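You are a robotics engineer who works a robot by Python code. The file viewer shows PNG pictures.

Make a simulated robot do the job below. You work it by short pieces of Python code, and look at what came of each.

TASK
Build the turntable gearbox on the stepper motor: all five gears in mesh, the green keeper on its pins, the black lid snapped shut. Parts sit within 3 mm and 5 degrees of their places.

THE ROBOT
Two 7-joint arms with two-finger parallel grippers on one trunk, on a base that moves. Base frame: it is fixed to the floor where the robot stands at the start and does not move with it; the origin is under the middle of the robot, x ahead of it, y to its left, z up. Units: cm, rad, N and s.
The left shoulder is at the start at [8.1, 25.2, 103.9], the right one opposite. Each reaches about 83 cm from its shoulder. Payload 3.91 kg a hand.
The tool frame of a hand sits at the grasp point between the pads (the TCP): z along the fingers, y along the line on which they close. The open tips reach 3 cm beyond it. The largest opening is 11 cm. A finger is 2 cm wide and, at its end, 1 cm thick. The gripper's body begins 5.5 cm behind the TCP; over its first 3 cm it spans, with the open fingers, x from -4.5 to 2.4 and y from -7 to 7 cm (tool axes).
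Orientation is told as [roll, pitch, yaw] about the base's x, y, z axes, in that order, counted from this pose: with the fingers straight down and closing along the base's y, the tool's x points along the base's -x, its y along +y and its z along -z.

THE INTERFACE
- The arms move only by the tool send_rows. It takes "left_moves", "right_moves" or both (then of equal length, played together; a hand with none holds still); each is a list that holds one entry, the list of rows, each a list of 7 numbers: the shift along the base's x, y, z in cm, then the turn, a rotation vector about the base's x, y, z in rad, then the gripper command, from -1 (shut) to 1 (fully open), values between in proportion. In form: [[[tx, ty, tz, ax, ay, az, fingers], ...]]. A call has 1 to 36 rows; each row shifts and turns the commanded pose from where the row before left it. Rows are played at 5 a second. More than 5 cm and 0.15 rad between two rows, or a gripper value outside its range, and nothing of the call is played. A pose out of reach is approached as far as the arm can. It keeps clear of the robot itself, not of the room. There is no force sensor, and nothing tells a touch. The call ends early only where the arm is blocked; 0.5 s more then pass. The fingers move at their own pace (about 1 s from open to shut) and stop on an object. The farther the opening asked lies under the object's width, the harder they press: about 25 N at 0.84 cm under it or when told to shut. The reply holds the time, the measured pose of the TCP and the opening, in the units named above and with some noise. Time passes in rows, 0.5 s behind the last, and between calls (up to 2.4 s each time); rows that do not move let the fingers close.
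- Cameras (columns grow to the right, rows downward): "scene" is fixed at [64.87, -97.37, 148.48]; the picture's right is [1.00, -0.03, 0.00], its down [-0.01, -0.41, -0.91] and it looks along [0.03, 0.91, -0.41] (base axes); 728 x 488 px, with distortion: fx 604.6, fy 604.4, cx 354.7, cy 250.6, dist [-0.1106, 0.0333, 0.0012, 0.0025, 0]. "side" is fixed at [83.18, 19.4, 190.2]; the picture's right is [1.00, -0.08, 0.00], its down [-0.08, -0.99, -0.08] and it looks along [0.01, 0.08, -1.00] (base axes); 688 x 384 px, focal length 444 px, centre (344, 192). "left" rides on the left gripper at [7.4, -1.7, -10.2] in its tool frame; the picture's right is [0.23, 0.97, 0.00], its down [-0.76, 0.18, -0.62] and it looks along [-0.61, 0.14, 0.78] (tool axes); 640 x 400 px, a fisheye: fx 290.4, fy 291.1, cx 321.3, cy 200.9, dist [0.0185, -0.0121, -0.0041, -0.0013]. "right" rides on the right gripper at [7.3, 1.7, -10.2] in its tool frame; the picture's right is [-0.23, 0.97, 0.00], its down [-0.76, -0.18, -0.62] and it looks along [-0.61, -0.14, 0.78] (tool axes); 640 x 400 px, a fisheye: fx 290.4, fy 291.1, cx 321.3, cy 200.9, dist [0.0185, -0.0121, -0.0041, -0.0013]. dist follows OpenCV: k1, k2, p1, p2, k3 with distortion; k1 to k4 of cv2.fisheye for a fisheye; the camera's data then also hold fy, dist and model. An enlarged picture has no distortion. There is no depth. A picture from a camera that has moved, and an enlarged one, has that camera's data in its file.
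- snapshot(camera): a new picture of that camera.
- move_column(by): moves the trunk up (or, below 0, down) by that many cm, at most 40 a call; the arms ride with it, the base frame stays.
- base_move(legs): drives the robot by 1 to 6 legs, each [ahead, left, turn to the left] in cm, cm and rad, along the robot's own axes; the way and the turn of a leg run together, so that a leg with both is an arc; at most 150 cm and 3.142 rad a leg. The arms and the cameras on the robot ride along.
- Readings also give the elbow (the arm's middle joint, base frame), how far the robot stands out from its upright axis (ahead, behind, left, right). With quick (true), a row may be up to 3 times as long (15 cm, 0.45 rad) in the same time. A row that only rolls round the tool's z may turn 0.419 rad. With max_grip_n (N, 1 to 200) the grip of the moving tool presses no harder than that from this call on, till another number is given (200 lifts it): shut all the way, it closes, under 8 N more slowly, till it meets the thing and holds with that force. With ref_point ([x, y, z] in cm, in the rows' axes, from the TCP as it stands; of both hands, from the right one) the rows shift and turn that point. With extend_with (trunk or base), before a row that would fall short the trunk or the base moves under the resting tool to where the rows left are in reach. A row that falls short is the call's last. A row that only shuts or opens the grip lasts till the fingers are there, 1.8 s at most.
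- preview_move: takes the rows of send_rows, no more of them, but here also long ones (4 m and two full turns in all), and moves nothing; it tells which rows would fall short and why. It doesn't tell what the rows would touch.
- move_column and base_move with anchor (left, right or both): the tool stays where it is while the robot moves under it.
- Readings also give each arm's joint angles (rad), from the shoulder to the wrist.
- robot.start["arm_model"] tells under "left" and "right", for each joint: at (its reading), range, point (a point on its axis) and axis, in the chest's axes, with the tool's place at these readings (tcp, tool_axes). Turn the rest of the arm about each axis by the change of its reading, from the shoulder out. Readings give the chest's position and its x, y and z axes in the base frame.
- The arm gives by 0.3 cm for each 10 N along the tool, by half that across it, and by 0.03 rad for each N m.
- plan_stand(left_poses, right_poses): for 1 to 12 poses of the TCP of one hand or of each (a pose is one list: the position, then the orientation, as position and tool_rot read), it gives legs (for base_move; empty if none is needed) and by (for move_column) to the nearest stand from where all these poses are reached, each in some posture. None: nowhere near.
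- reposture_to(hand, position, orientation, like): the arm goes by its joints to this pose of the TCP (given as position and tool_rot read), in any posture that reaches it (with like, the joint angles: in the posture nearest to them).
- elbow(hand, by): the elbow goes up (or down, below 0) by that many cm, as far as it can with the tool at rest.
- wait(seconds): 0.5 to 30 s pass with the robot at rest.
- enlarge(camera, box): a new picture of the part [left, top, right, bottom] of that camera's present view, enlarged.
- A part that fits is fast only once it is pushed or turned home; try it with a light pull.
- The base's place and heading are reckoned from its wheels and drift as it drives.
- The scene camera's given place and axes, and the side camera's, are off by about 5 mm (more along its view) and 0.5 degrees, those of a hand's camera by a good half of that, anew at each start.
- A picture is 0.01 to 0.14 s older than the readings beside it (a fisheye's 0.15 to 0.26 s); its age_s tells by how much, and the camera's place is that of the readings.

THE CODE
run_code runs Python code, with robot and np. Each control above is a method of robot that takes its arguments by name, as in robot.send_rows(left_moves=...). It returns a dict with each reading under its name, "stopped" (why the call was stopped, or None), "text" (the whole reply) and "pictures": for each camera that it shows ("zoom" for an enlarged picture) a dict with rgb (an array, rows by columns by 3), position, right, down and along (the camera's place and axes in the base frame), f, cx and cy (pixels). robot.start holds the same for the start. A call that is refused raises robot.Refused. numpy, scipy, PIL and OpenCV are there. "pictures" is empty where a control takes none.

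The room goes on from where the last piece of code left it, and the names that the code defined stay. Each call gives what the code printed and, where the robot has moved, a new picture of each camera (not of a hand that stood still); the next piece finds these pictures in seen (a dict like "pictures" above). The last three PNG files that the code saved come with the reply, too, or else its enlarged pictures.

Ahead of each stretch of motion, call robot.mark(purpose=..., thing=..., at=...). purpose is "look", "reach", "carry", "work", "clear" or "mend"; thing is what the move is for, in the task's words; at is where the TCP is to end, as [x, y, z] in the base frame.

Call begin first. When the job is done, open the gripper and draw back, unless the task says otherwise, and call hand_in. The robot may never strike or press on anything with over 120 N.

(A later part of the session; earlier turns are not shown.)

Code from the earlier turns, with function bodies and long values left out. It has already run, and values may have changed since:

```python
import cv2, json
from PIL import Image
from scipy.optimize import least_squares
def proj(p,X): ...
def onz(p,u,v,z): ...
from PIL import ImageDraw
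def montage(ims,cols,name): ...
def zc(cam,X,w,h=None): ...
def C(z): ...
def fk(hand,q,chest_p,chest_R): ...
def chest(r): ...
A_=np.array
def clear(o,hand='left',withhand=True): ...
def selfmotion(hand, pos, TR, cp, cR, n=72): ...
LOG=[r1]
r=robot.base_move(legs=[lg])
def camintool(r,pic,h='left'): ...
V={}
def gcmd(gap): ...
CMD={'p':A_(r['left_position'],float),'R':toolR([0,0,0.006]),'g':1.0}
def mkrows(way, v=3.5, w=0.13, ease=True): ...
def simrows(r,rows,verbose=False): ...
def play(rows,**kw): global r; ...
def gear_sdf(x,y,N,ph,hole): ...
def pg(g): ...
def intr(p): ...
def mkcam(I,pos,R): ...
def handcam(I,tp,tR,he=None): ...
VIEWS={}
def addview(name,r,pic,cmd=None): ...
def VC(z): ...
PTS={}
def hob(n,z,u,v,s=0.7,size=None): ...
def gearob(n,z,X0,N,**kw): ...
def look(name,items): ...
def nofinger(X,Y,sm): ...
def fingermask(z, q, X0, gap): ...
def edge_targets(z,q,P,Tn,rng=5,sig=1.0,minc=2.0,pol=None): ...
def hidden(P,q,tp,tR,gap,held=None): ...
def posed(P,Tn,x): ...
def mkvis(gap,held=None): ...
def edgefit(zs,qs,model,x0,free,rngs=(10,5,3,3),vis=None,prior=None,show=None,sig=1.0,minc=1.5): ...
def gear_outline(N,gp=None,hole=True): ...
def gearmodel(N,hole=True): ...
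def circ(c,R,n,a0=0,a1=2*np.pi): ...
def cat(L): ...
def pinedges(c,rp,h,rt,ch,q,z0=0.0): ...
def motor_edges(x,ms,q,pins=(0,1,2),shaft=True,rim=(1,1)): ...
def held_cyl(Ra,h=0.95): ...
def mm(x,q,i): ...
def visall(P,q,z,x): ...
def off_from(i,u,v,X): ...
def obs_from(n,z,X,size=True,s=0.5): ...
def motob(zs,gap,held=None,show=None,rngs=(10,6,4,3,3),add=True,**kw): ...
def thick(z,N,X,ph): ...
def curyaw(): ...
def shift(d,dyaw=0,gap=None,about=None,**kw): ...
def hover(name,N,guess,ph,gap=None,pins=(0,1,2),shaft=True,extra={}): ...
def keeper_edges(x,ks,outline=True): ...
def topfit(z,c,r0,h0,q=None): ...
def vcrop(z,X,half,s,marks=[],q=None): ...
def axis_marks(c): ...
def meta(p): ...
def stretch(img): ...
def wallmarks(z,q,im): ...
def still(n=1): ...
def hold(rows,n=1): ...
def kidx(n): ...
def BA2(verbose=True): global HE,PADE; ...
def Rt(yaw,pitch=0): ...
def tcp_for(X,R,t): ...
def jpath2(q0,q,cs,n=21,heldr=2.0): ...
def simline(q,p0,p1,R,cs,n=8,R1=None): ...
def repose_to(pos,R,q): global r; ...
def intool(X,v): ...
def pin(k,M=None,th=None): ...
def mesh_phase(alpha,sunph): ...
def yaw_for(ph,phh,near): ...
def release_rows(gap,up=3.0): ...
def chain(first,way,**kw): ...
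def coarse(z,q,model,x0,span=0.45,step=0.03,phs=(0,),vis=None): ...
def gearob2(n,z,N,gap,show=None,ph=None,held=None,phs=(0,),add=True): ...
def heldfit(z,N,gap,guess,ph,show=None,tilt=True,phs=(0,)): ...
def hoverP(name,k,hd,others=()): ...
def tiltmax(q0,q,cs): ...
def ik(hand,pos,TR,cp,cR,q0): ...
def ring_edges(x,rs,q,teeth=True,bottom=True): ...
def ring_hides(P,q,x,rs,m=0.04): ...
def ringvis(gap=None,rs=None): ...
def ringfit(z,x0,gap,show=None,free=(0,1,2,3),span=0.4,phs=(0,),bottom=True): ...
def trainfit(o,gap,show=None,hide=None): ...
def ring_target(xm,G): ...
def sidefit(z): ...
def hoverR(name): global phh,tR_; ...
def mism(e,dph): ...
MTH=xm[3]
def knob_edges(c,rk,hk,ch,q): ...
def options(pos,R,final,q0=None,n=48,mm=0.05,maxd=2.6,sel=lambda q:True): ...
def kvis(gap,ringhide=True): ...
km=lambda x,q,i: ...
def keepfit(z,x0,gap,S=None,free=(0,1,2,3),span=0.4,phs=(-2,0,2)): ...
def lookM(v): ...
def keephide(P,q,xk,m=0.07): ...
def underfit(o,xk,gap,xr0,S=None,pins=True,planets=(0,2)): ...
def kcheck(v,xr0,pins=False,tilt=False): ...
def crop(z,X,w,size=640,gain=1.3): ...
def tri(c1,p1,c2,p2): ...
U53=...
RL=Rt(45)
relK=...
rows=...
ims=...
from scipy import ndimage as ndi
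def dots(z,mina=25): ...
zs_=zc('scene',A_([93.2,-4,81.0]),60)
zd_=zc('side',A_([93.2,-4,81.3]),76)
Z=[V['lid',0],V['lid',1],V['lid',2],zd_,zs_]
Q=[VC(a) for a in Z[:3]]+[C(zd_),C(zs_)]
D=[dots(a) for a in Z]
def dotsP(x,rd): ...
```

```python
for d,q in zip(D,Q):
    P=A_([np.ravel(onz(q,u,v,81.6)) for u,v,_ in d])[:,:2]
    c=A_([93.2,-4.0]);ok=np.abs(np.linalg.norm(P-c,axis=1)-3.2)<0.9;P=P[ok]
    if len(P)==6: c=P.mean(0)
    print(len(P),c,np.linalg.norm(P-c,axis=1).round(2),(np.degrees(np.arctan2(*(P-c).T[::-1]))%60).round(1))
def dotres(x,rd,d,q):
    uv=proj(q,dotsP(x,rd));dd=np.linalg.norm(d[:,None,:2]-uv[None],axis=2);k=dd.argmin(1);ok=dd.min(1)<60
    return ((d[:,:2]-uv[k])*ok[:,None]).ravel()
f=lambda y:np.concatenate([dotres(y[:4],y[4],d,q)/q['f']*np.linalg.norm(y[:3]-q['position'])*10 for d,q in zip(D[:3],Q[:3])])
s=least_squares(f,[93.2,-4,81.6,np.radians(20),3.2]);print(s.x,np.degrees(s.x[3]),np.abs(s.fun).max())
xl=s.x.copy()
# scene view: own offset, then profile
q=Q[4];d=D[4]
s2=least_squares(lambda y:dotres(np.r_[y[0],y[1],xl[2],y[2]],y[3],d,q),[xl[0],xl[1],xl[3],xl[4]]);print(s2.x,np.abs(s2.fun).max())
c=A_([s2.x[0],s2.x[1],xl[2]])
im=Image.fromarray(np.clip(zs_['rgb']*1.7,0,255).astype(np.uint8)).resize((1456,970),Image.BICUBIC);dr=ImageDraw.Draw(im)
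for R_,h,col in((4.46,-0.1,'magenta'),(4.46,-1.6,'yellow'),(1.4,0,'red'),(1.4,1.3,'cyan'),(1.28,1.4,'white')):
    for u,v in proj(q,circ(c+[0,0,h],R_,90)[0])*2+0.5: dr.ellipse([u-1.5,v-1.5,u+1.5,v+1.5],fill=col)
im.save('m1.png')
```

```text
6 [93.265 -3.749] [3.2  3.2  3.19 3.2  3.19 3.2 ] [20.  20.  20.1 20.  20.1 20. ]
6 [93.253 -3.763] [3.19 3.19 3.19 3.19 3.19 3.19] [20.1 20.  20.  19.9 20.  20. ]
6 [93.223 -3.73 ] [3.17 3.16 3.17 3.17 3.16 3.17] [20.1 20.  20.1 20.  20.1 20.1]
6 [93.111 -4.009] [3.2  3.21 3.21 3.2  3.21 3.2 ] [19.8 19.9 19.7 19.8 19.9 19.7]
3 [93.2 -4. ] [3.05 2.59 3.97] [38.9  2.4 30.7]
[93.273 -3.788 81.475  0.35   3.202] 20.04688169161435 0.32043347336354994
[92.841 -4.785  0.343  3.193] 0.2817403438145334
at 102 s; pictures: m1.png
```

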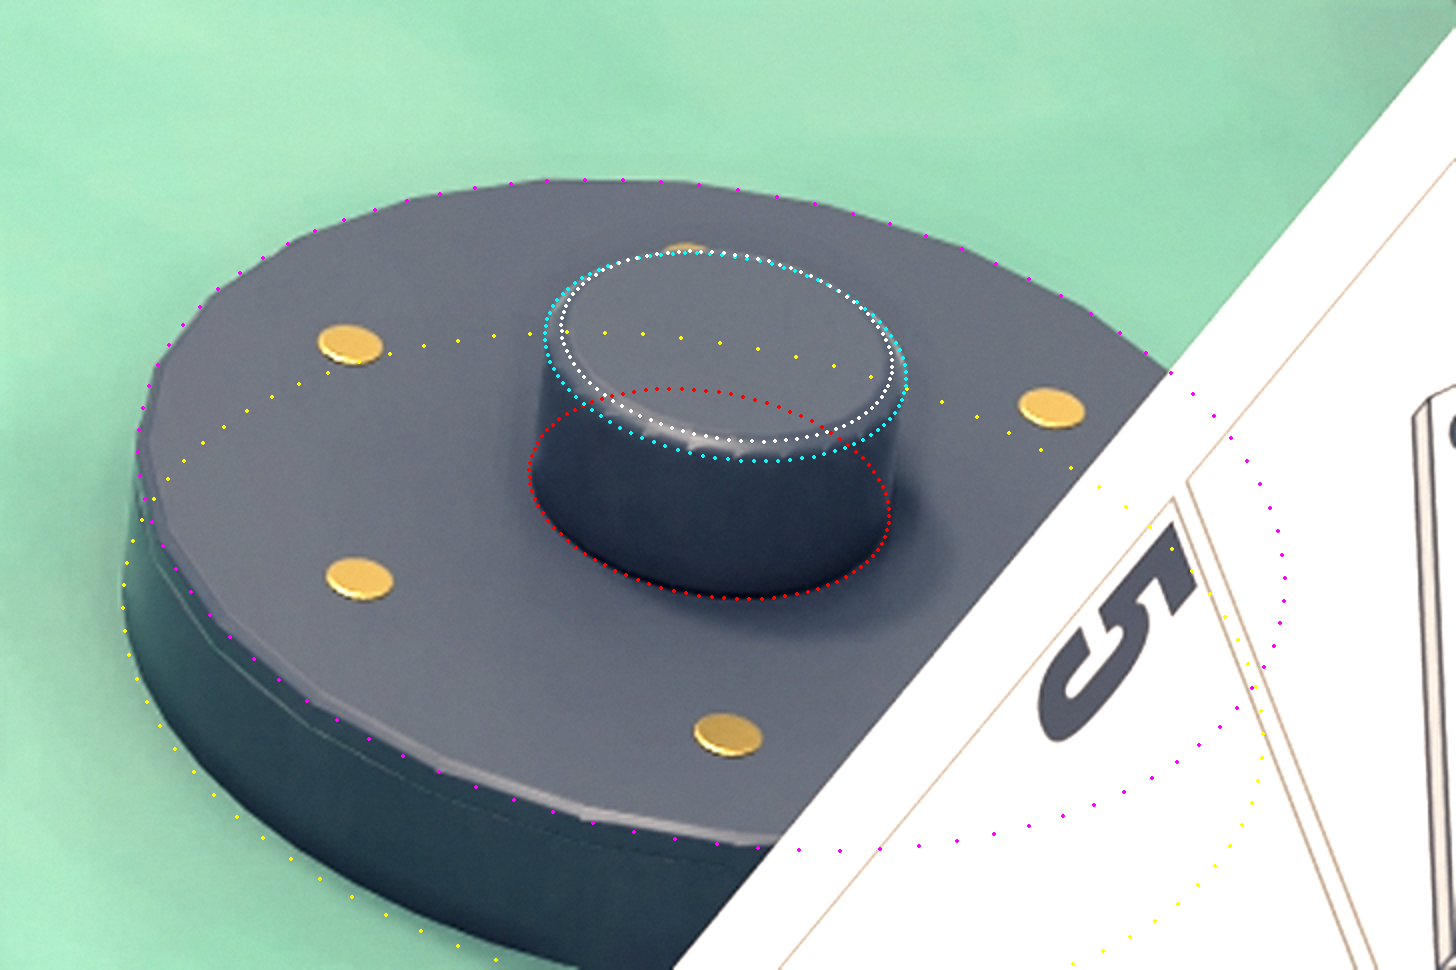

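```python
XL=A_([93.27,-3.79,81.46]);LPH=np.radians(20.05)
rows=relK+chain(relK,[(A_([87.8,43.98,92.6]),None,2.0),([91.5,41.5,94.3],Rt(92),4.0),([93.3,33,93.5],Rt(62),4.4),([93.3,22,92],Rt(45),4.4),([93.3,-1,90],RL,4.4),([93.27,-3.79,88.5],RL,4.4)],v=4.4)
rows=hold(rows,1)
simrows(r,rows,True)
print(np.abs(A_(rows)[:,:3]).max(),np.linalg.norm(A_(rows)[:,:3],axis=1).max(),np.linalg.norm(A_(rows)[:,3:6],axis=1).max())
print(robot.preview_move(left_moves=[rows])['text'][:600])
```

```text
[87.8 44.  90. ] [ 0.68  2.32 -1.43  1.74 -0.48  0.66 -1.53] [ 69.  35. 132.] {}
    [87.8 44.  90.4] [ 0.69  2.33 -1.43  1.74 -0.48  0.67 -1.54] [ 69.  35. 132.] {}
    [87.8 44.  90.5] [ 0.69  2.33 -1.43  1.74 -0.48  0.67 -1.54] [ 69.  35. 132.] {}
    [87.8 44.  90.6] [ 0.69  2.33 -1.43  1.74 -0.48  0.67 -1.54] [ 69.  35. 132.] {}
    [87.8 44.  91.3] [ 0.69  2.35 -1.42  1.75 -0.47  0.68 -1.54] [ 68.  35. 132.] {}
    [88.  43.9 92.7] [ 0.7   2.37 -1.41  1.74 -0.47  0.72 -1.55] [ 68.  35. 133.] {}
    [89.2 43.1 93.2] [ 0.7   2.37 -1.36  1.73 -0.51  0.75 -1.62] [ 68.  35. 133.] {}
    [90.4 42.2 93.8] [ 0.7   2.36 -1.32  1.71 -0.55  0.78 -1.69] [ 68.  35. 133.] {}
    [91.5 41.3 94.3] [ 0.71  2.35 -1.27  1.69 -0.59  0.82 -1.75] [ 68.  35. 133.] {'wallB': 6.0}
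    [92.  39.4 94.1] [ 0.7   2.35 -1.22  1.73 -0.63  0.81 -1.8 ] [ 69.  34. 133.] {'wallB': 5.5}
    [92.4 37.4 93.9] [ 0.69  2.34 -1.17  1.76 -0.67  0.8  -1.84] [ 69.  34. 133.] {'wallB': 5.1}
    [92.8 35.4 93.7] [ 0.68  2.34 -1.12  1.79 -0.71  0.8  -1.88] [ 69.  34. 133.] {'wallB': 4.8}
    [93.2 33.4 93.5] [ 0.66  2.33 -1.07  1.82 -0.75  0.8  -1.93] [ 70.  34. 132.] {'stand': 6.0, 'wallB': 4.5}
    [93.3 29.8 93.1] [ 0.61  2.33 -0.97  1.88 -0.8   0.77 -1.91] [ 71.  33. 133.] {'stand': 5.8, 'wallB': 4.6}
    [93.3 25.7 92.5] [ 0.55  2.32 -0.86  1.94 -0.85  0.75 -1.88] [ 72.  32. 133.] {'wallB': 4.8}
    [93.3 21.6 92. ] [ 0.46  2.32 -0.73  1.99 -0.89  0.73 -1.83] [ 73.  30. 133.] {'wallB': 5.0}
    [93.3 17.5 91.6] [ 0.35  2.34 -0.59  2.01 -0.9   0.7  -1.72] [ 75.  28. 133.] {'wallB': 4.9}
    [93.3 13.3 91.2] [ 0.24  2.37 -0.45  2.02 -0.9   0.68 -1.61] [ 76.  26. 133.] {'wallB': 4.8}
    [93.3  9.2 90.9] [ 0.12  2.41 -0.32  2.02 -0.88  0.66 -1.52] [ 78.  23. 133.] {'wallB': 4.6}
    [93.3  5.1 90.5] [ 0.02  2.46 -0.19  1.99 -0.85  0.65 -1.45] [ 79.  20. 133.] {'wallB': 4.5}
    [93.3  1.  90.2] [-0.08  2.52 -0.08  1.95 -0.82  0.65 -1.39] [ 80.  16. 132.] {'wallB': 4.4}
    [93.3 -2.2 89.4] [-0.16  2.56  0.01  1.91 -0.8   0.65 -1.33] [ 81.  14. 132.] {'wallB': 4.3}
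    [93.3 -3.8 88.5] [-0.22  2.56  0.07  1.88 -0.84  0.66 -1.28] [ 82.  13. 131.] {'stand': 5.9, 'wallB': 4.3}
    [93.3 -3.8 88.5] [-0.22  2.56  0.07  1.88 -0.84  0.66 -1.28] [ 82.  13. 131.] {'stand': 5.9, 'wallB': 4.3}
sim end q [-0.22  2.56  0.07  1.88 -0.84  0.66 -1.28] elb [ 81.7  13.1 130.6] worst {'stand': 5.7, 'wallB': 4.3} jmargin 0.00 rows 24
4.116755059814068 4.132290039768438 0.12209038753861301
every row is in reach
at 102 s; pictures: scene, side
```

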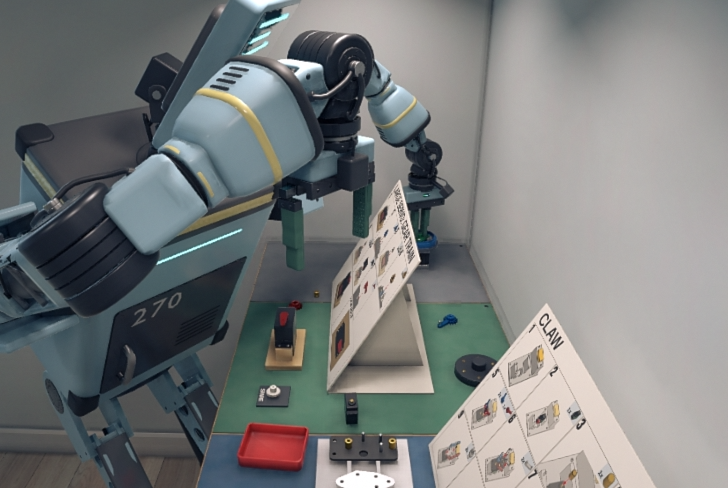

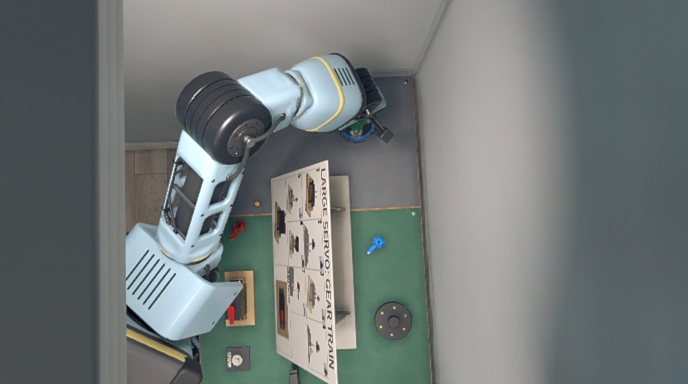

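```python
robot.mark(purpose='clear',thing='green keeper',at=[87.8,44.0,92.8])
g2=gcmd(2.0)
play([[0,0,0.55,0,0,0,-1],[0,0,0.45,0,0,0,-1],[0,0,0,0,0,0,g2],[0,0,0.8,0,0,0,g2],[0,0,1.5,0,0,0,g2]])
o=look(54,{'mot':(PTS['mot']+[0,0,1],12),'key':(PTS['mot']+[0,0,1.5],7.5),'pins':(PTS['mot']+[0,0,1.3],8.5)});S=[]
xk14=keepfit(o['key'],np.r_[PTS['mot']+[0,0,1.5],MTH,0,0],2.0,S,span=0.3)
keepfit(o['key'],xk14,2.0,None,span=0,phs=(0,),free=(0,1,2,3,4,5))
U54=underfit(o,xk14,2.0,U53['ring'],S,pins=False)
montage([Image.fromarray(o[k]['rgb'].astype(np.uint8)) for k in('key','mot')]+S[:1],3,'m1.png')
```

```text
t 103.6 stop None | tcp [87.83, 44.05, 92.8] rot [-0.003, -0.001, 1.983] gap 1.96 | q [0.7, 2.388, -1.415, 1.758, -0.473, 0.71, -1.536] elb [67.7, 34.69, 133.23]
   fk-d [0.02 0.08 0.05] chest [36.7, -4.89, 112.33] base [32.48, -1.85, -0.707] clr {'stand': 7.6, 'supp': 9.0, 'wallL': 9.0}
   cmd [87.8  43.98 92.82] meas-cmd [ 0.03  0.07 -0.02] [ 0.002 -0.002  0.003]
keeper [87.855 44.047 87.685] ph 23.13 tilt [0. 0.] 128 0.18 in tool [ 0.148 -0.083  5.159]
keeper [87.857 44.045 87.689] ph 23.17 tilt [-0.12  0.06] 127 0.15 in tool [ 0.15  -0.084  5.154]
ring [87.853 44.051 86.19 ] ph 5.82 990 0.16 | keeper - ring [ 0.002 -0.004  1.495] ph diff 17.31
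 planet 0 [90.022 44.961 87.19 ] ph 11.0 198 0.18 rel ring [2.169 0.91 ] | to hole [-0.012 -0.016]
 planet 2 [87.586 41.705 87.19 ] ph 11.7 211 0.15 rel ring [-0.267 -2.346] | to hole [0.014 0.01 ]
at 104 s; pictures: scene, left, side, m1.png
```

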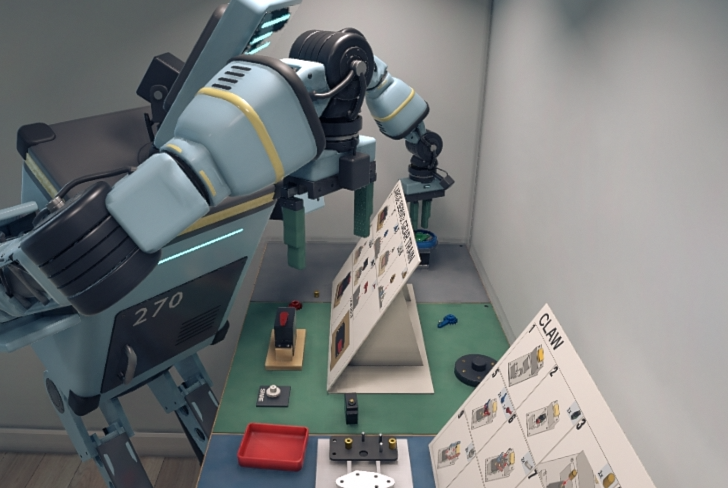

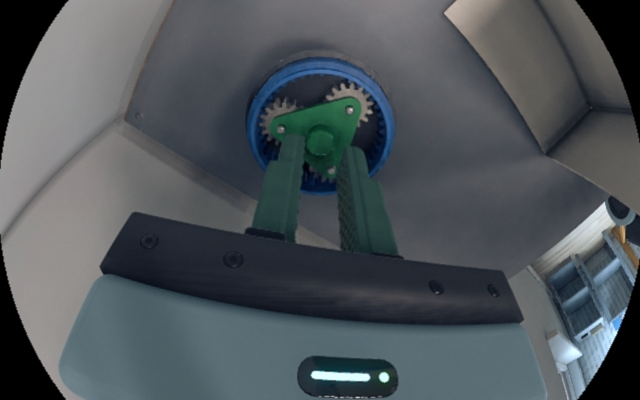

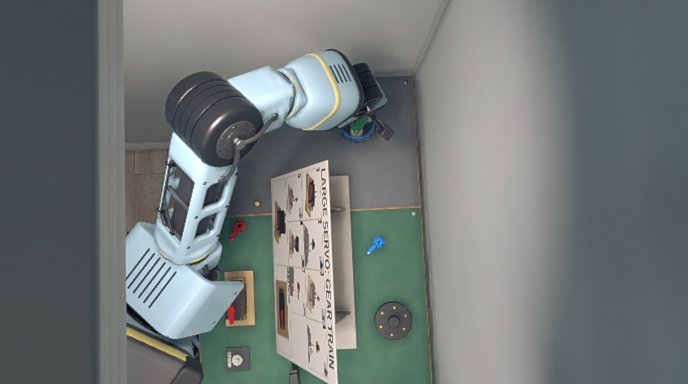

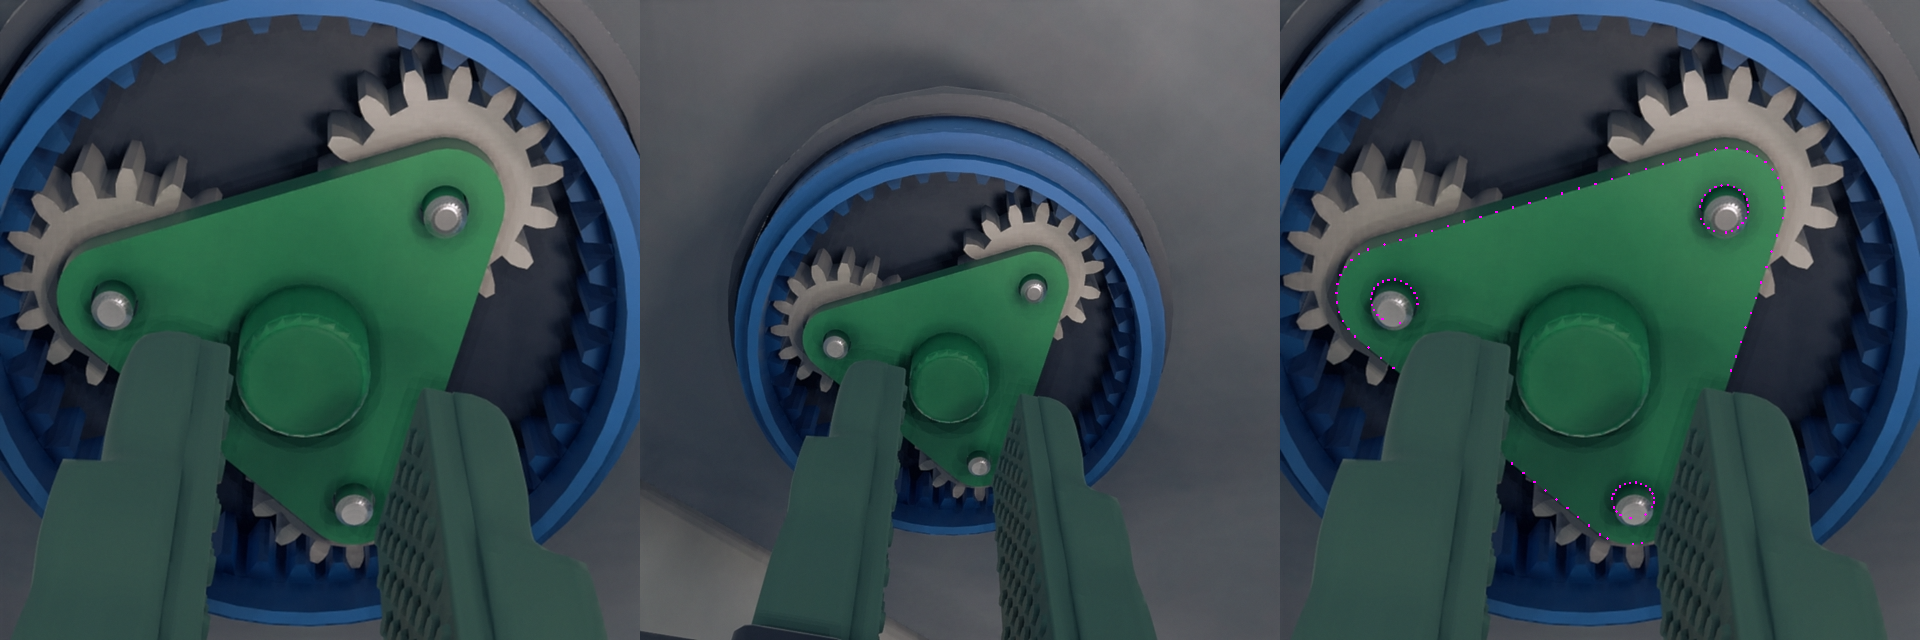

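```python
PTS['mot']=A_([87.82,44.02,86.15])
rows=hold(mkrows([([91.5,41.5,94.2],Rt(92),4.0),([93.3,33,93.5],Rt(62),4.4),([93.3,22,92],Rt(45),4.4),([93.3,-1,89.8],RL,4.4),([93.27,-3.79,88.0],RL,4.4)],v=4.4),2)
simrows(r,rows)
robot.mark(purpose='reach',thing='black lid',at=[93.27,-3.79,84.55])
play(rows)
def lidfit(z,x0,tilt=False,S=None):
    q=VC(z);d=dots(z,60)
    def P6(x):
        a=np.arange(6)*np.pi/3;return posed(3.2*np.stack([np.cos(a),np.sin(a),0*a],1),np.zeros((6,3)),x)[0]
    x=A_(x0,float).copy();uv=proj(q,P6(x));dd=np.linalg.norm(d[:,None,:2]-uv[None],axis=2);ok=dd.min(1)<70;d=d[ok];k=dd.argmin(1)[ok]
    # keep only whole dots
    ar=[]
    for kk in k:
        c=proj(q,circ(P6(x)[kk],0.25,24)[0]);ar.append(cv2.contourArea(c.astype(np.float32)))
    ra=d[:,2]/A_(ar);good=ra>0.85*np.median(ra);d=d[good];k=k[good]
    fr=[0,1,2,3]+([4,5] if tilt else [])
    def f(y):
        xx=x.copy();xx[fr]=y;return (proj(q,P6(xx))[k]-d[:,:2]).ravel()
    s=least_squares(f,x[fr]);x[fr]=s.x
    print('lid',x[:3],'ph %.2f'%np.degrees(x[3]),'tilt',np.degrees(x[4:6]).round(2),'dots',len(d),'res %.2f'%np.abs(s.fun).max(),'in tool',intool(x[:3],z['view']))
    if S is not None:
        im=Image.fromarray(np.clip(z['rgb']*1.5,0,255).astype(np.uint8));dr=ImageDraw.Draw(im)
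        for u,v in np.vstack([proj(q,P6(x)),proj(q,circ(x[:3]+[0,0,-1.5],4.46,90)[0]),proj(q,circ(x[:3]+[0,0,1.4],1.28,40)[0])]): dr.ellipse([u-1,v-1,u+1,v+1],fill='magenta')
        S.append(im)
    return x
o=look(55,{'lid':(XL,12)});S=[]
xl1=lidfit(o['lid'],np.r_[XL,LPH,0,0],S=S);lidfit(o['lid'],xl1,tilt=True)
montage(S,1,'m1.png')
```

```text
sim end q [-0.23  2.56  0.08  1.88 -0.86  0.66 -1.26] elb [ 82.   13.2 130.2] worst {'stand': 5.8, 'wallB': 4.3} jmargin 0.00 rows 19
t 107.6 stop None | tcp [93.33, -3.64, 87.96] rot [-0.001, 0.002, 0.782] gap 4.36 | q [-0.278, 2.353, 0.276, 1.88, -1.134, 0.84, -1.091] elb [83.52, 18.6, 126.25]
   fk-d [ 0.05 -0.09  0.23] chest [36.69, -4.98, 112.54] base [32.48, -1.85, -0.707] clr {'stand': 5.8, 'supp': 8.8, 'wallB': 4.2}
   cmd [93.27 -3.79 88.  ] meas-cmd [ 0.06  0.15 -0.04] [-0.002  0.001 -0.003]
lid [93.249 -3.753 81.454] ph 19.90 tilt [0. 0.] dots 6 res 0.37 in tool [0.174 0.023 6.643]
lid [93.248 -3.755 81.46 ] ph 19.89 tilt [-0.12  0.03] dots 6 res 0.33 in tool [0.177 0.023 6.636]
at 108 s; pictures: scene, left, side, m1.png
```

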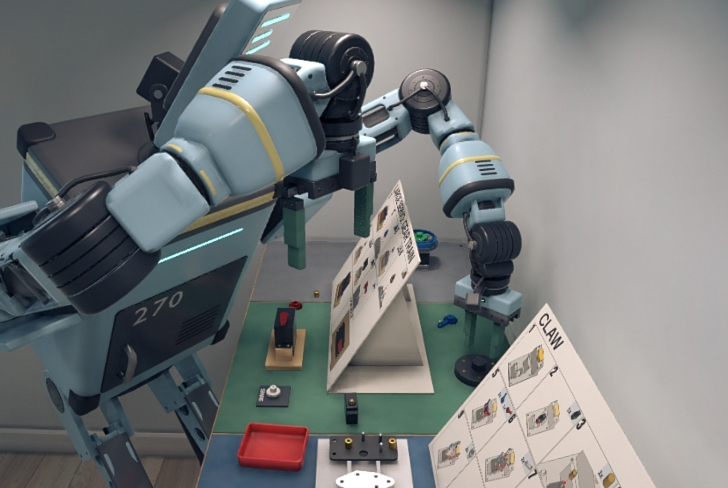

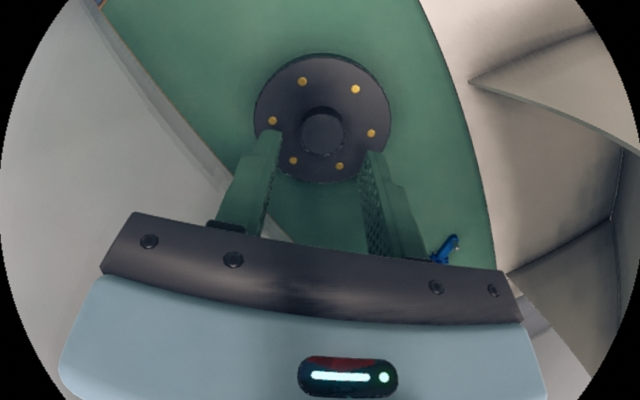

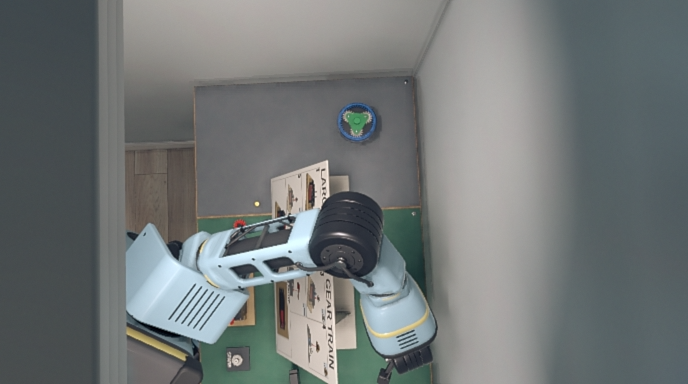

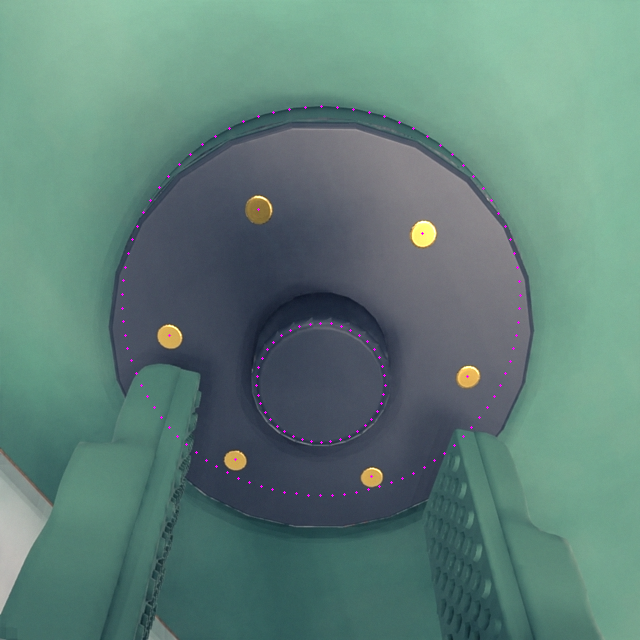

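```python
pG=CMD['p']+CMD['R']@(intool(xl1[:3],55)-A_([0,0,3.14]));print(pG)
rows=hold(mkrows([(pG,RL,4.0)],v=1.5),2);simrows(r,rows)
play(rows)
o=look(56,{'lid':(XL,11)});S=[]
xl2=lidfit(o['lid'],xl1,S=S)
montage(S,1,'m1.png')
```

```text
[93.13  -3.897 84.497]
sim end q [-0.38  2.38  0.27  1.86 -1.18  0.75 -1.05] elb [ 84.8  16.5 125.1] worst {'stand': 4.6, 'supp': 7.2, 'wallB': 4.3} jmargin 0.18 rows 6
t 108.8 stop None | tcp [93.13, -3.93, 84.46] rot [0.0, 0.003, 0.782] gap 4.07 | q [-0.391, 2.337, 0.325, 1.862, -1.22, 0.803, -1.033] elb [84.9, 17.39, 124.29]
   fk-d [ 0.05 -0.13  0.04] chest [36.68, -5.1, 112.33] base [32.49, -1.85, -0.707] clr {'stand': 4.6, 'supp': 7.3, 'wallB': 4.4}
   cmd [93.13 -3.9  84.5 ] meas-cmd [-0.   -0.03 -0.04] [-0.002  0.002 -0.003]
lid [93.208 -3.843 81.443] ph 19.89 tilt [0. 0.] dots 4 res 0.25 in tool [-0.09   0.011  3.06 ]
at 109 s; pictures: scene, left, side, m1.png
```

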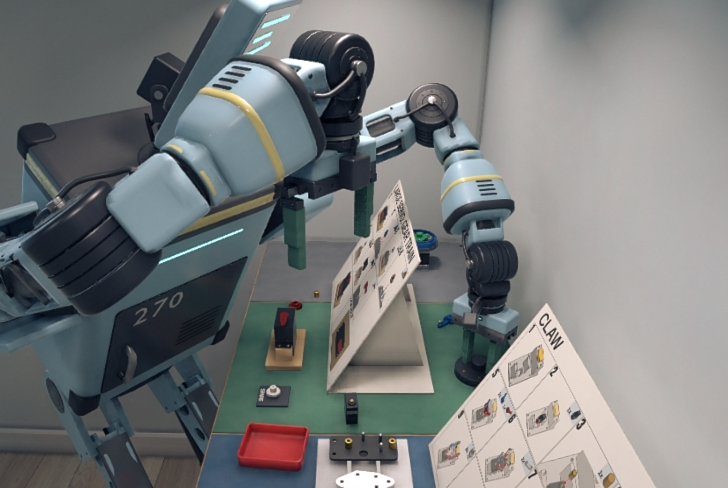

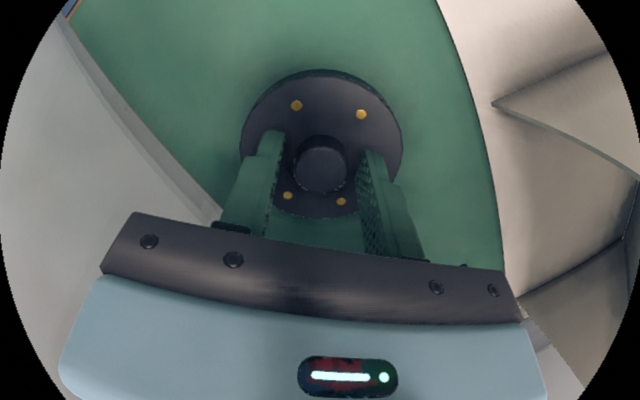

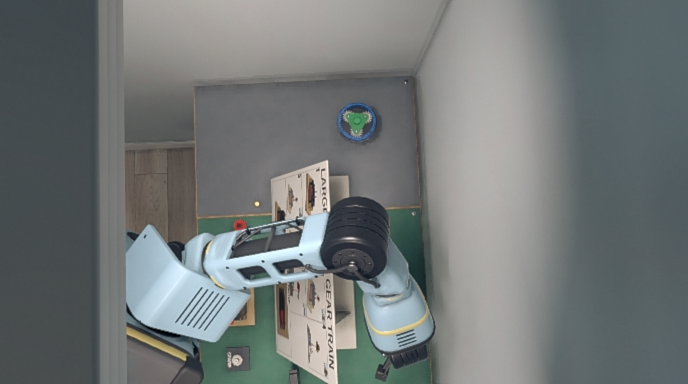

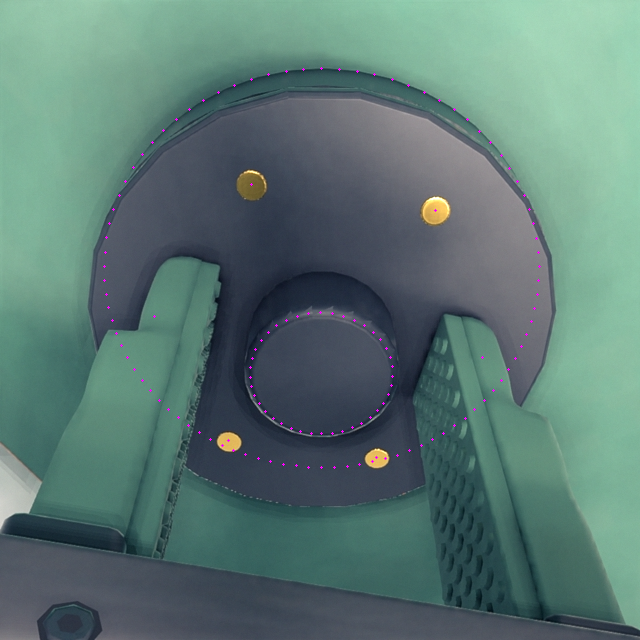

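```python
play([[0,0,0,0,0,0,-1]],max_grip_n=25)
o=look(57,{'lid':(XL,11)});S=[]
xl3=lidfit(o['lid'],xl2,S=S);lidfit(o['lid'],xl3,tilt=True)
montage(S,1,'m1.png')
TL=intool(xl3[:3],57)
for yawP in (60,90,113):
    RP_=Rt(yawP);pH=tcp_for(PTS['mot']+[0,0,2.5+1.5+1.2],RP_,TL)
    rows=hold(mkrows([(CMD['p']+[0,0.3,3.0],RL,None),([93.3,3,92],RL,None),([93.3,22,94],RL,None),([92.8,34,95],Rt(45+(yawP-45)*0.4),None),([90.3,41.5,95],Rt(45+(yawP-45)*0.8),None),(pH,RP_,None)],v=4.0),2)
    print(yawP,pH);simrows(r,rows,yawP==90)
```

```text
t 109.4 stop None | tcp [93.14, -3.91, 84.46] rot [0.0, 0.003, 0.782] gap 2.64 | q [-0.389, 2.337, 0.325, 1.862, -1.22, 0.803, -1.033] elb [84.9, 17.39, 124.29]
   fk-d [ 0.09 -0.18  0.12] chest [36.69, -5.1, 112.33] base [32.49, -1.85, -0.707] clr {'stand': 4.6, 'supp': 7.3, 'wallB': 4.3}
   cmd [93.13 -3.9  84.5 ] meas-cmd [ 0.01 -0.01 -0.04] [-0.002  0.002 -0.003]
lid [93.239 -3.862 81.45 ] ph 19.79 tilt [0. 0.] dots 5 res 0.37 in tool [-0.079 -0.017  3.07 ]
lid [93.24  -3.86  81.448] ph 19.78 tilt [ 0.03 -0.08] dots 5 res 0.32 in tool [-0.08  -0.017  3.071]
60 [87.766 43.96  94.42 ]
sim end q [ 1.17  2.36 -1.41  1.75 -0.98  1.   -2.12] elb [ 61.1  40.7 128.6] worst {'stand': 3.1, 'supp': 7.5, 'wallB': 4.4} jmargin 0.20 rows 17
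90 [87.803 43.941 94.42 ]
    [93.1 -3.7 86.2] [-0.34  2.32  0.32  1.88 -1.21  0.84 -1.04] [ 84.  18. 125.] {'stand': 5.0, 'wallB': 4.4}
    [93.2 -1.5 88.9] [-0.21  2.25  0.27  1.93 -1.2   0.91 -1.08] [ 83.  22. 126.] {'stand': 5.7, 'wallB': 4.4}
    [93.3  1.7 91.1] [-0.05  2.17  0.18  1.97 -1.22  0.99 -1.13] [ 82.  25. 126.] {'wallB': 4.5}
    [93.3  5.3 92.2] [ 0.12  2.08  0.05  2.   -1.25  1.06 -1.19] [ 80.  29. 125.] {'wallB': 4.5}
    [93.3  9.1 92.6] [ 0.34  2.   -0.14  2.02 -1.29  1.12 -1.26] [ 78.  33. 124.] {'stand': 5.8, 'wallB': 4.6}
    [93.3 12.9 93. ] [ 0.57  2.01 -0.38  2.03 -1.28  1.12 -1.36] [ 76.  35. 125.] {'stand': 5.6, 'wallB': 4.7}
    [93.3 16.8 93.5] [ 0.72  2.07 -0.58  2.02 -1.24  1.08 -1.48] [ 73.  36. 126.] {'stand': 5.7, 'wallB': 4.9}
    [93.3 20.6 93.9] [ 0.82  2.12 -0.74  2.   -1.19  1.05 -1.61] [ 71.  37. 127.] {'stand': 5.8, 'wallB': 5.0}
    [93.2 24.5 94.2] [ 0.88  2.18 -0.86  1.97 -1.14  1.03 -1.68] [ 70.  38. 128.] {'stand': 5.9, 'wallB': 5.0}
    [93.  28.3 94.5] [ 0.94  2.22 -0.97  1.92 -1.09  1.02 -1.72] [ 68.  38. 129.] {'stand': 5.3, 'wallB': 4.9}
    [92.9 32.1 94.8] [ 0.98  2.25 -1.07  1.86 -1.05  1.01 -1.75] [ 67.  39. 129.] {'stand': 5.1, 'wallB': 5.0}
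    [92.3 35.5 95. ] [ 1.01  2.28 -1.15  1.81 -1.    1.01 -1.76] [ 66.  39. 129.] {'stand': 5.7, 'wallB': 5.4}
    [91.3 38.5 95. ] [ 1.03  2.31 -1.23  1.78 -0.97  0.99 -1.73] [ 65.  39. 129.] {}
    [90.3 41.5 95. ] [ 1.06  2.33 -1.31  1.74 -0.93  0.99 -1.71] [ 64.  39. 129.] {}
    [88.7 43.1 94.6] [ 1.07  2.36 -1.37  1.75 -0.91  0.96 -1.67] [ 63.  40. 130.] {}
    [87.8 43.9 94.4] [ 1.08  2.37 -1.41  1.75 -0.9   0.94 -1.65] [ 62.  40. 130.] {}
    [87.8 43.9 94.4] [ 1.08  2.37 -1.41  1.75 -0.9   0.94 -1.65] [ 62.  40. 130.] {}
    [87.8 43.9 94.4] [ 1.08  2.37 -1.41  1.75 -0.9   0.94 -1.65] [ 62.  40. 130.] {}
sim end q [ 1.08  2.37 -1.41  1.75 -0.9   0.94 -1.65] elb [ 62.1  39.6 130. ] worst {'stand': 4.7, 'supp': 7.5, 'wallB': 4.4} jmargin 0.19 rows 18
113 [87.835 43.94  94.42 ]
sim end q [ 1.    2.38 -1.4   1.75 -0.82  0.9  -1.29] elb [ 63.   38.6 130.9] worst {'stand': 4.7, 'supp': 7.5, 'wallB': 4.4} jmargin 0.19 rows 21
at 109 s; pictures: scene, left, side, m1.png
```

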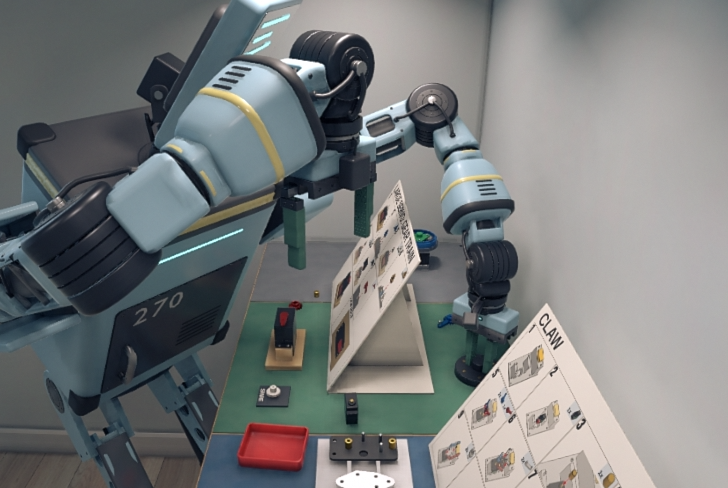

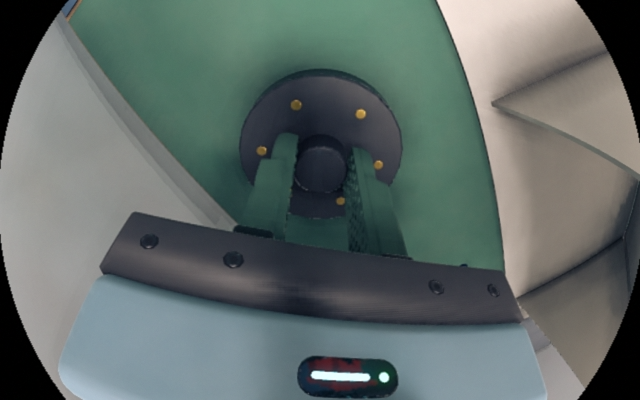

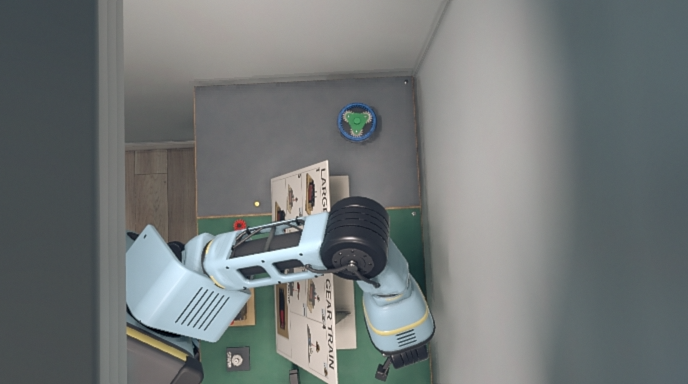

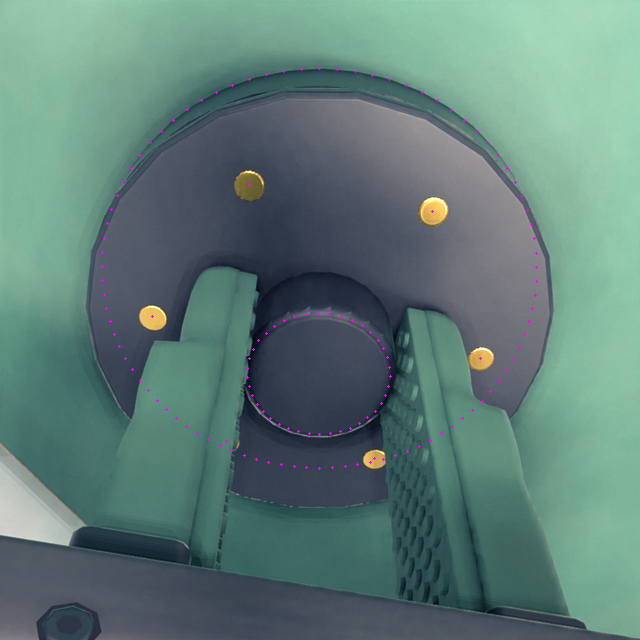

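```python
cs=chest(r)
for P_,yw in (([93.3,1.7,91.1],45),([93.3,9,92.6],45),([93.3,17,93.5],45),([93.2,24.5,94.2],52),([92.9,32,94.8],68)):
    L=[]
    for q,mg in selfmotion('left',A_(P_),Rt(yw),*cs,n=48):
        if q[5]<0 or q[4]>0 or q[1]<0.9: continue
        o_=fk('left',q,*cs);L.append((o_[2][3][1],'(q2 %.2f y%.0f z%.0f:%.1f)'%(q[1],o_[2][3][1],o_[2][3][2],clear(o_)['stand'])))
    L.sort();print(P_,' '.join(b for a,b in L))
print([ (round(a['time_s'],1),np.round(a['left_position'],0).tolist(),np.round(a['left_joint angles'],2).tolist()) for a in LOG[:14]])
```

```text
[93.3, 1.7, 91.1] (q2 2.49 y18 z132:7.0) (q2 2.38 y21 z131:6.8) (q2 2.28 y23 z129:6.6) (q2 2.17 y25 z126:6.3) (q2 2.07 y27 z124:5.9) (q2 1.08 y28 z99:-4.3) (q2 1.97 y29 z121:5.2) (q2 1.18 y29 z102:-4.0) (q2 1.26 y30 z118:4.2) (q2 1.88 y30 z118:4.2) (q2 1.26 y30 z105:-5.3) (q2 1.33 y30 z114:1.1) (q2 1.81 y30 z114:1.1) (q2 1.33 y31 z108:-4.9) (q2 1.78 y31 z111:-2.0) (q2 1.36 y31 z111:-2.0)
[93.3, 9, 92.6] (q2 2.47 y22 z134:6.4) (q2 2.37 y25 z133:6.4) (q2 2.27 y27 z131:6.4) (q2 2.16 y30 z128:6.4) (q2 2.06 y32 z126:6.1) (q2 1.95 y33 z123:5.4) (q2 1.20 y34 z100:-5.9) (q2 1.85 y35 z120:4.3) (q2 1.31 y35 z103:-5.2) (q2 1.74 y36 z117:3.0) (q2 1.42 y36 z107:-4.6) (q2 1.63 y36 z113:1.1) (q2 1.52 y36 z110:-1.8)
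[93.3, 17, 93.5] (q2 2.54 y22 z136:6.0) (q2 2.45 y26 z135:6.0) (q2 2.36 y29 z134:6.0) (q2 2.27 y31 z132:6.0) (q2 2.18 y34 z129:6.0) (q2 2.09 y36 z127:5.9) (q2 2.01 y37 z124:5.1) (q2 1.21 y38 z101:-4.9) (q2 1.92 y39 z121:4.1) (q2 1.29 y39 z105:-3.8) (q2 1.85 y40 z118:2.7) (q2 1.79 y40 z108:-2.3) (q2 1.35 y40 z108:-2.3) (q2 1.79 y40 z114:1.2) (q2 1.38 y40 z111:-0.6) (q2 1.77 y40 z111:-0.6)
[93.2, 24.5, 94.2] (q2 2.51 y25 z136:5.7) (q2 2.44 y28 z135:5.7) (q2 2.37 y31 z134:5.7) (q2 2.30 y34 z132:5.7) (q2 2.23 y36 z130:5.7) (q2 2.16 y38 z127:5.7) (q2 2.09 y40 z124:5.0) (q2 1.99 y41 z103:-4.2) (q2 1.15 y41 z103:-4.2) (q2 2.03 y41 z122:4.0) (q2 1.95 y42 z106:-2.7) (q2 1.19 y42 z106:-2.7) (q2 1.98 y42 z118:2.8) (q2 1.93 y43 z109:-1.4) (q2 1.21 y43 z109:-1.4) (q2 1.95 y43 z115:1.4) (q2 1.21 y43 z112:0.0) (q2 1.93 y43 z112:0.0)
[92.9, 32, 94.8] (q2 2.52 y25 z136:4.7) (q2 2.47 y28 z136:4.7) (q2 2.42 y31 z135:4.7) (q2 2.37 y33 z133:4.7) (q2 2.32 y36 z132:4.7) (q2 2.27 y38 z130:4.7) (q2 2.22 y40 z127:4.7) (q2 2.17 y41 z125:4.7) (q2 2.13 y43 z122:4.6) (q2 2.07 y43 z104:-0.8) (q2 1.07 y43 z104:-0.8) (q2 2.10 y44 z119:3.8) (q2 2.05 y44 z107:0.3) (q2 1.09 y44 z107:0.3) (q2 2.07 y44 z116:3.0) (q2 2.05 y45 z110:1.2) (q2 1.09 y45 z110:1.2) (q2 2.05 y45 z113:2.1)
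[(1.6, [49.0, 25.0, 122.0], [2.68, 0.7, -1.55, 1.47, -1.12, 2.01, -2.26]), (4.2, [62.0, -15.0, 122.0], [2.68, 0.7, -1.55, 1.47, -1.12, 2.01, -2.26]), (8.2, [70.0, 15.0, 113.0], [1.16, 1.76, -0.25, 1.64, -0.98, 1.84, -2.18]), (10.2, [68.0, 8.0, 120.0], [0.53, 2.18, 0.3, 1.69, -0.91, 1.77, -2.16]), (12.6, [92.0, 8.0, 120.0], [0.53, 2.18, 0.3, 1.69, -0.91, 1.77, -2.16]), (14.6, [95.0, 7.0, 103.0], [0.31, 2.02, 0.18, 1.88, -1.16, 1.41, -2.0]), (16.5, [96.0, 6.0, 88.0], [-0.1, 1.99, 0.19, 1.88, -1.34, 1.05, -1.95]), (18.6, [96.0, 6.0, 83.0], [-0.25, 2.01, 0.21, 1.86, -1.39, 0.93, -1.93]), (22.9, [88.0, 44.0, 96.0], [1.03, 2.4, -1.37, 1.76, -0.85, 0.95, -1.75]), (24.3, [88.0, 43.0, 91.0], [1.03, 2.32, -1.45, 1.78, -0.9, 0.82, -1.72]), (24.8, [88.0, 44.0, 91.0], [1.03, 2.31, -1.45, 1.77, -0.9, 0.82, -1.73]), (25.9, [88.0, 43.0, 90.0], [1.03, 2.3, -1.46, 1.77, -0.9, 0.81, -1.72]), (26.7, [88.0, 43.0, 89.0], [1.03, 2.29, -1.47, 1.77, -0.91, 0.79, -1.72]), (27.4, [88.0, 43.0, 89.0], [1.02, 2.29, -1.47, 1.77, -0.91, 0.79, -1.72])]
at 109 s; pictures: none, as the robot has not moved
```

```python
yawP=113.4;RP_=Rt(yawP);pH=tcp_for(PTS['mot']+[0,0,2.5+1.5+1.0],RP_,TL)
rows=hold(mkrows([(CMD['p']+[0,0.3,2.5],RL,None),([93.5,3,91],RL,None),([93.6,20,93.5],RL,None),([93.0,33,94.8],Rt(68),None),([90.3,41.5,94.9],Rt(98),None),(pH,RP_,None)],v=4.0,w=0.135),2)
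simrows(r,rows)
pv=robot.preview_move(left_moves=[rows])['text'];print(pv[:200])
if 'every row' in pv:
    robot.mark(purpose='carry',thing='black lid',at=[87.83,43.95,92.2])
    play(rows)
    def lookL(v):
        X=CMD['p']+CMD['R']@TL;near=PTS['mot']+[0,0,1.0]+4.2*CMD['R']@A_([0.975,-0.224,0])
        return look(v,{'lid':(X,11),'mot':(PTS['mot']+[0,0,1],13),'near':(near,7.5)})
    o=lookL(58);S=[]
    xl4=lidfit(o['lid'],np.r_[VIEWS[58]['p']+VIEWS[58]['R']@TL,xl3[3]+np.radians(yawP-45),0,0],S=S);lidfit(o['lid'],xl4,tilt=True)
    montage(S+[Image.fromarray(np.clip(o[k]['rgb']*1.5,0,255).astype(np.uint8)) for k in('mot','near')],3,'m1.png')
```

```text
sim end q [ 0.99  2.38 -1.41  1.75 -0.81  0.89 -1.29] elb [ 63.2  38.5 131. ] worst {'stand': 4.7, 'supp': 7.5, 'wallB': 4.3} jmargin 0.19 rows 20
every row is in reach
t 113.5 stop None | tcp [87.78, 43.75, 94.37] rot [0.001, -0.003, 1.985] gap 2.64 | q [0.984, 2.386, -1.403, 1.763, -0.813, 0.883, -1.283] elb [63.27, 38.38, 131.23]
   fk-d [-0.12  0.02 -0.04] chest [36.69, -5.1, 112.31] base [32.48, -1.85, -0.707] clr {'stand': 7.0, 'supp': 8.9}
   cmd [87.84 43.94 94.22] meas-cmd [-0.06 -0.19  0.15] [0.002 0.002 0.006]
lid [87.62  43.917 91.289] ph 88.81 tilt [0. 0.] dots 5 res 0.57 in tool [-0.091 -0.018  3.055]
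lid [87.617 43.921 91.282] ph 88.78 tilt [0.28 0.02] dots 5 res 0.52 in tool [-0.096 -0.016  3.063]
at 114 s; pictures: scene, left, side, m1.png
```

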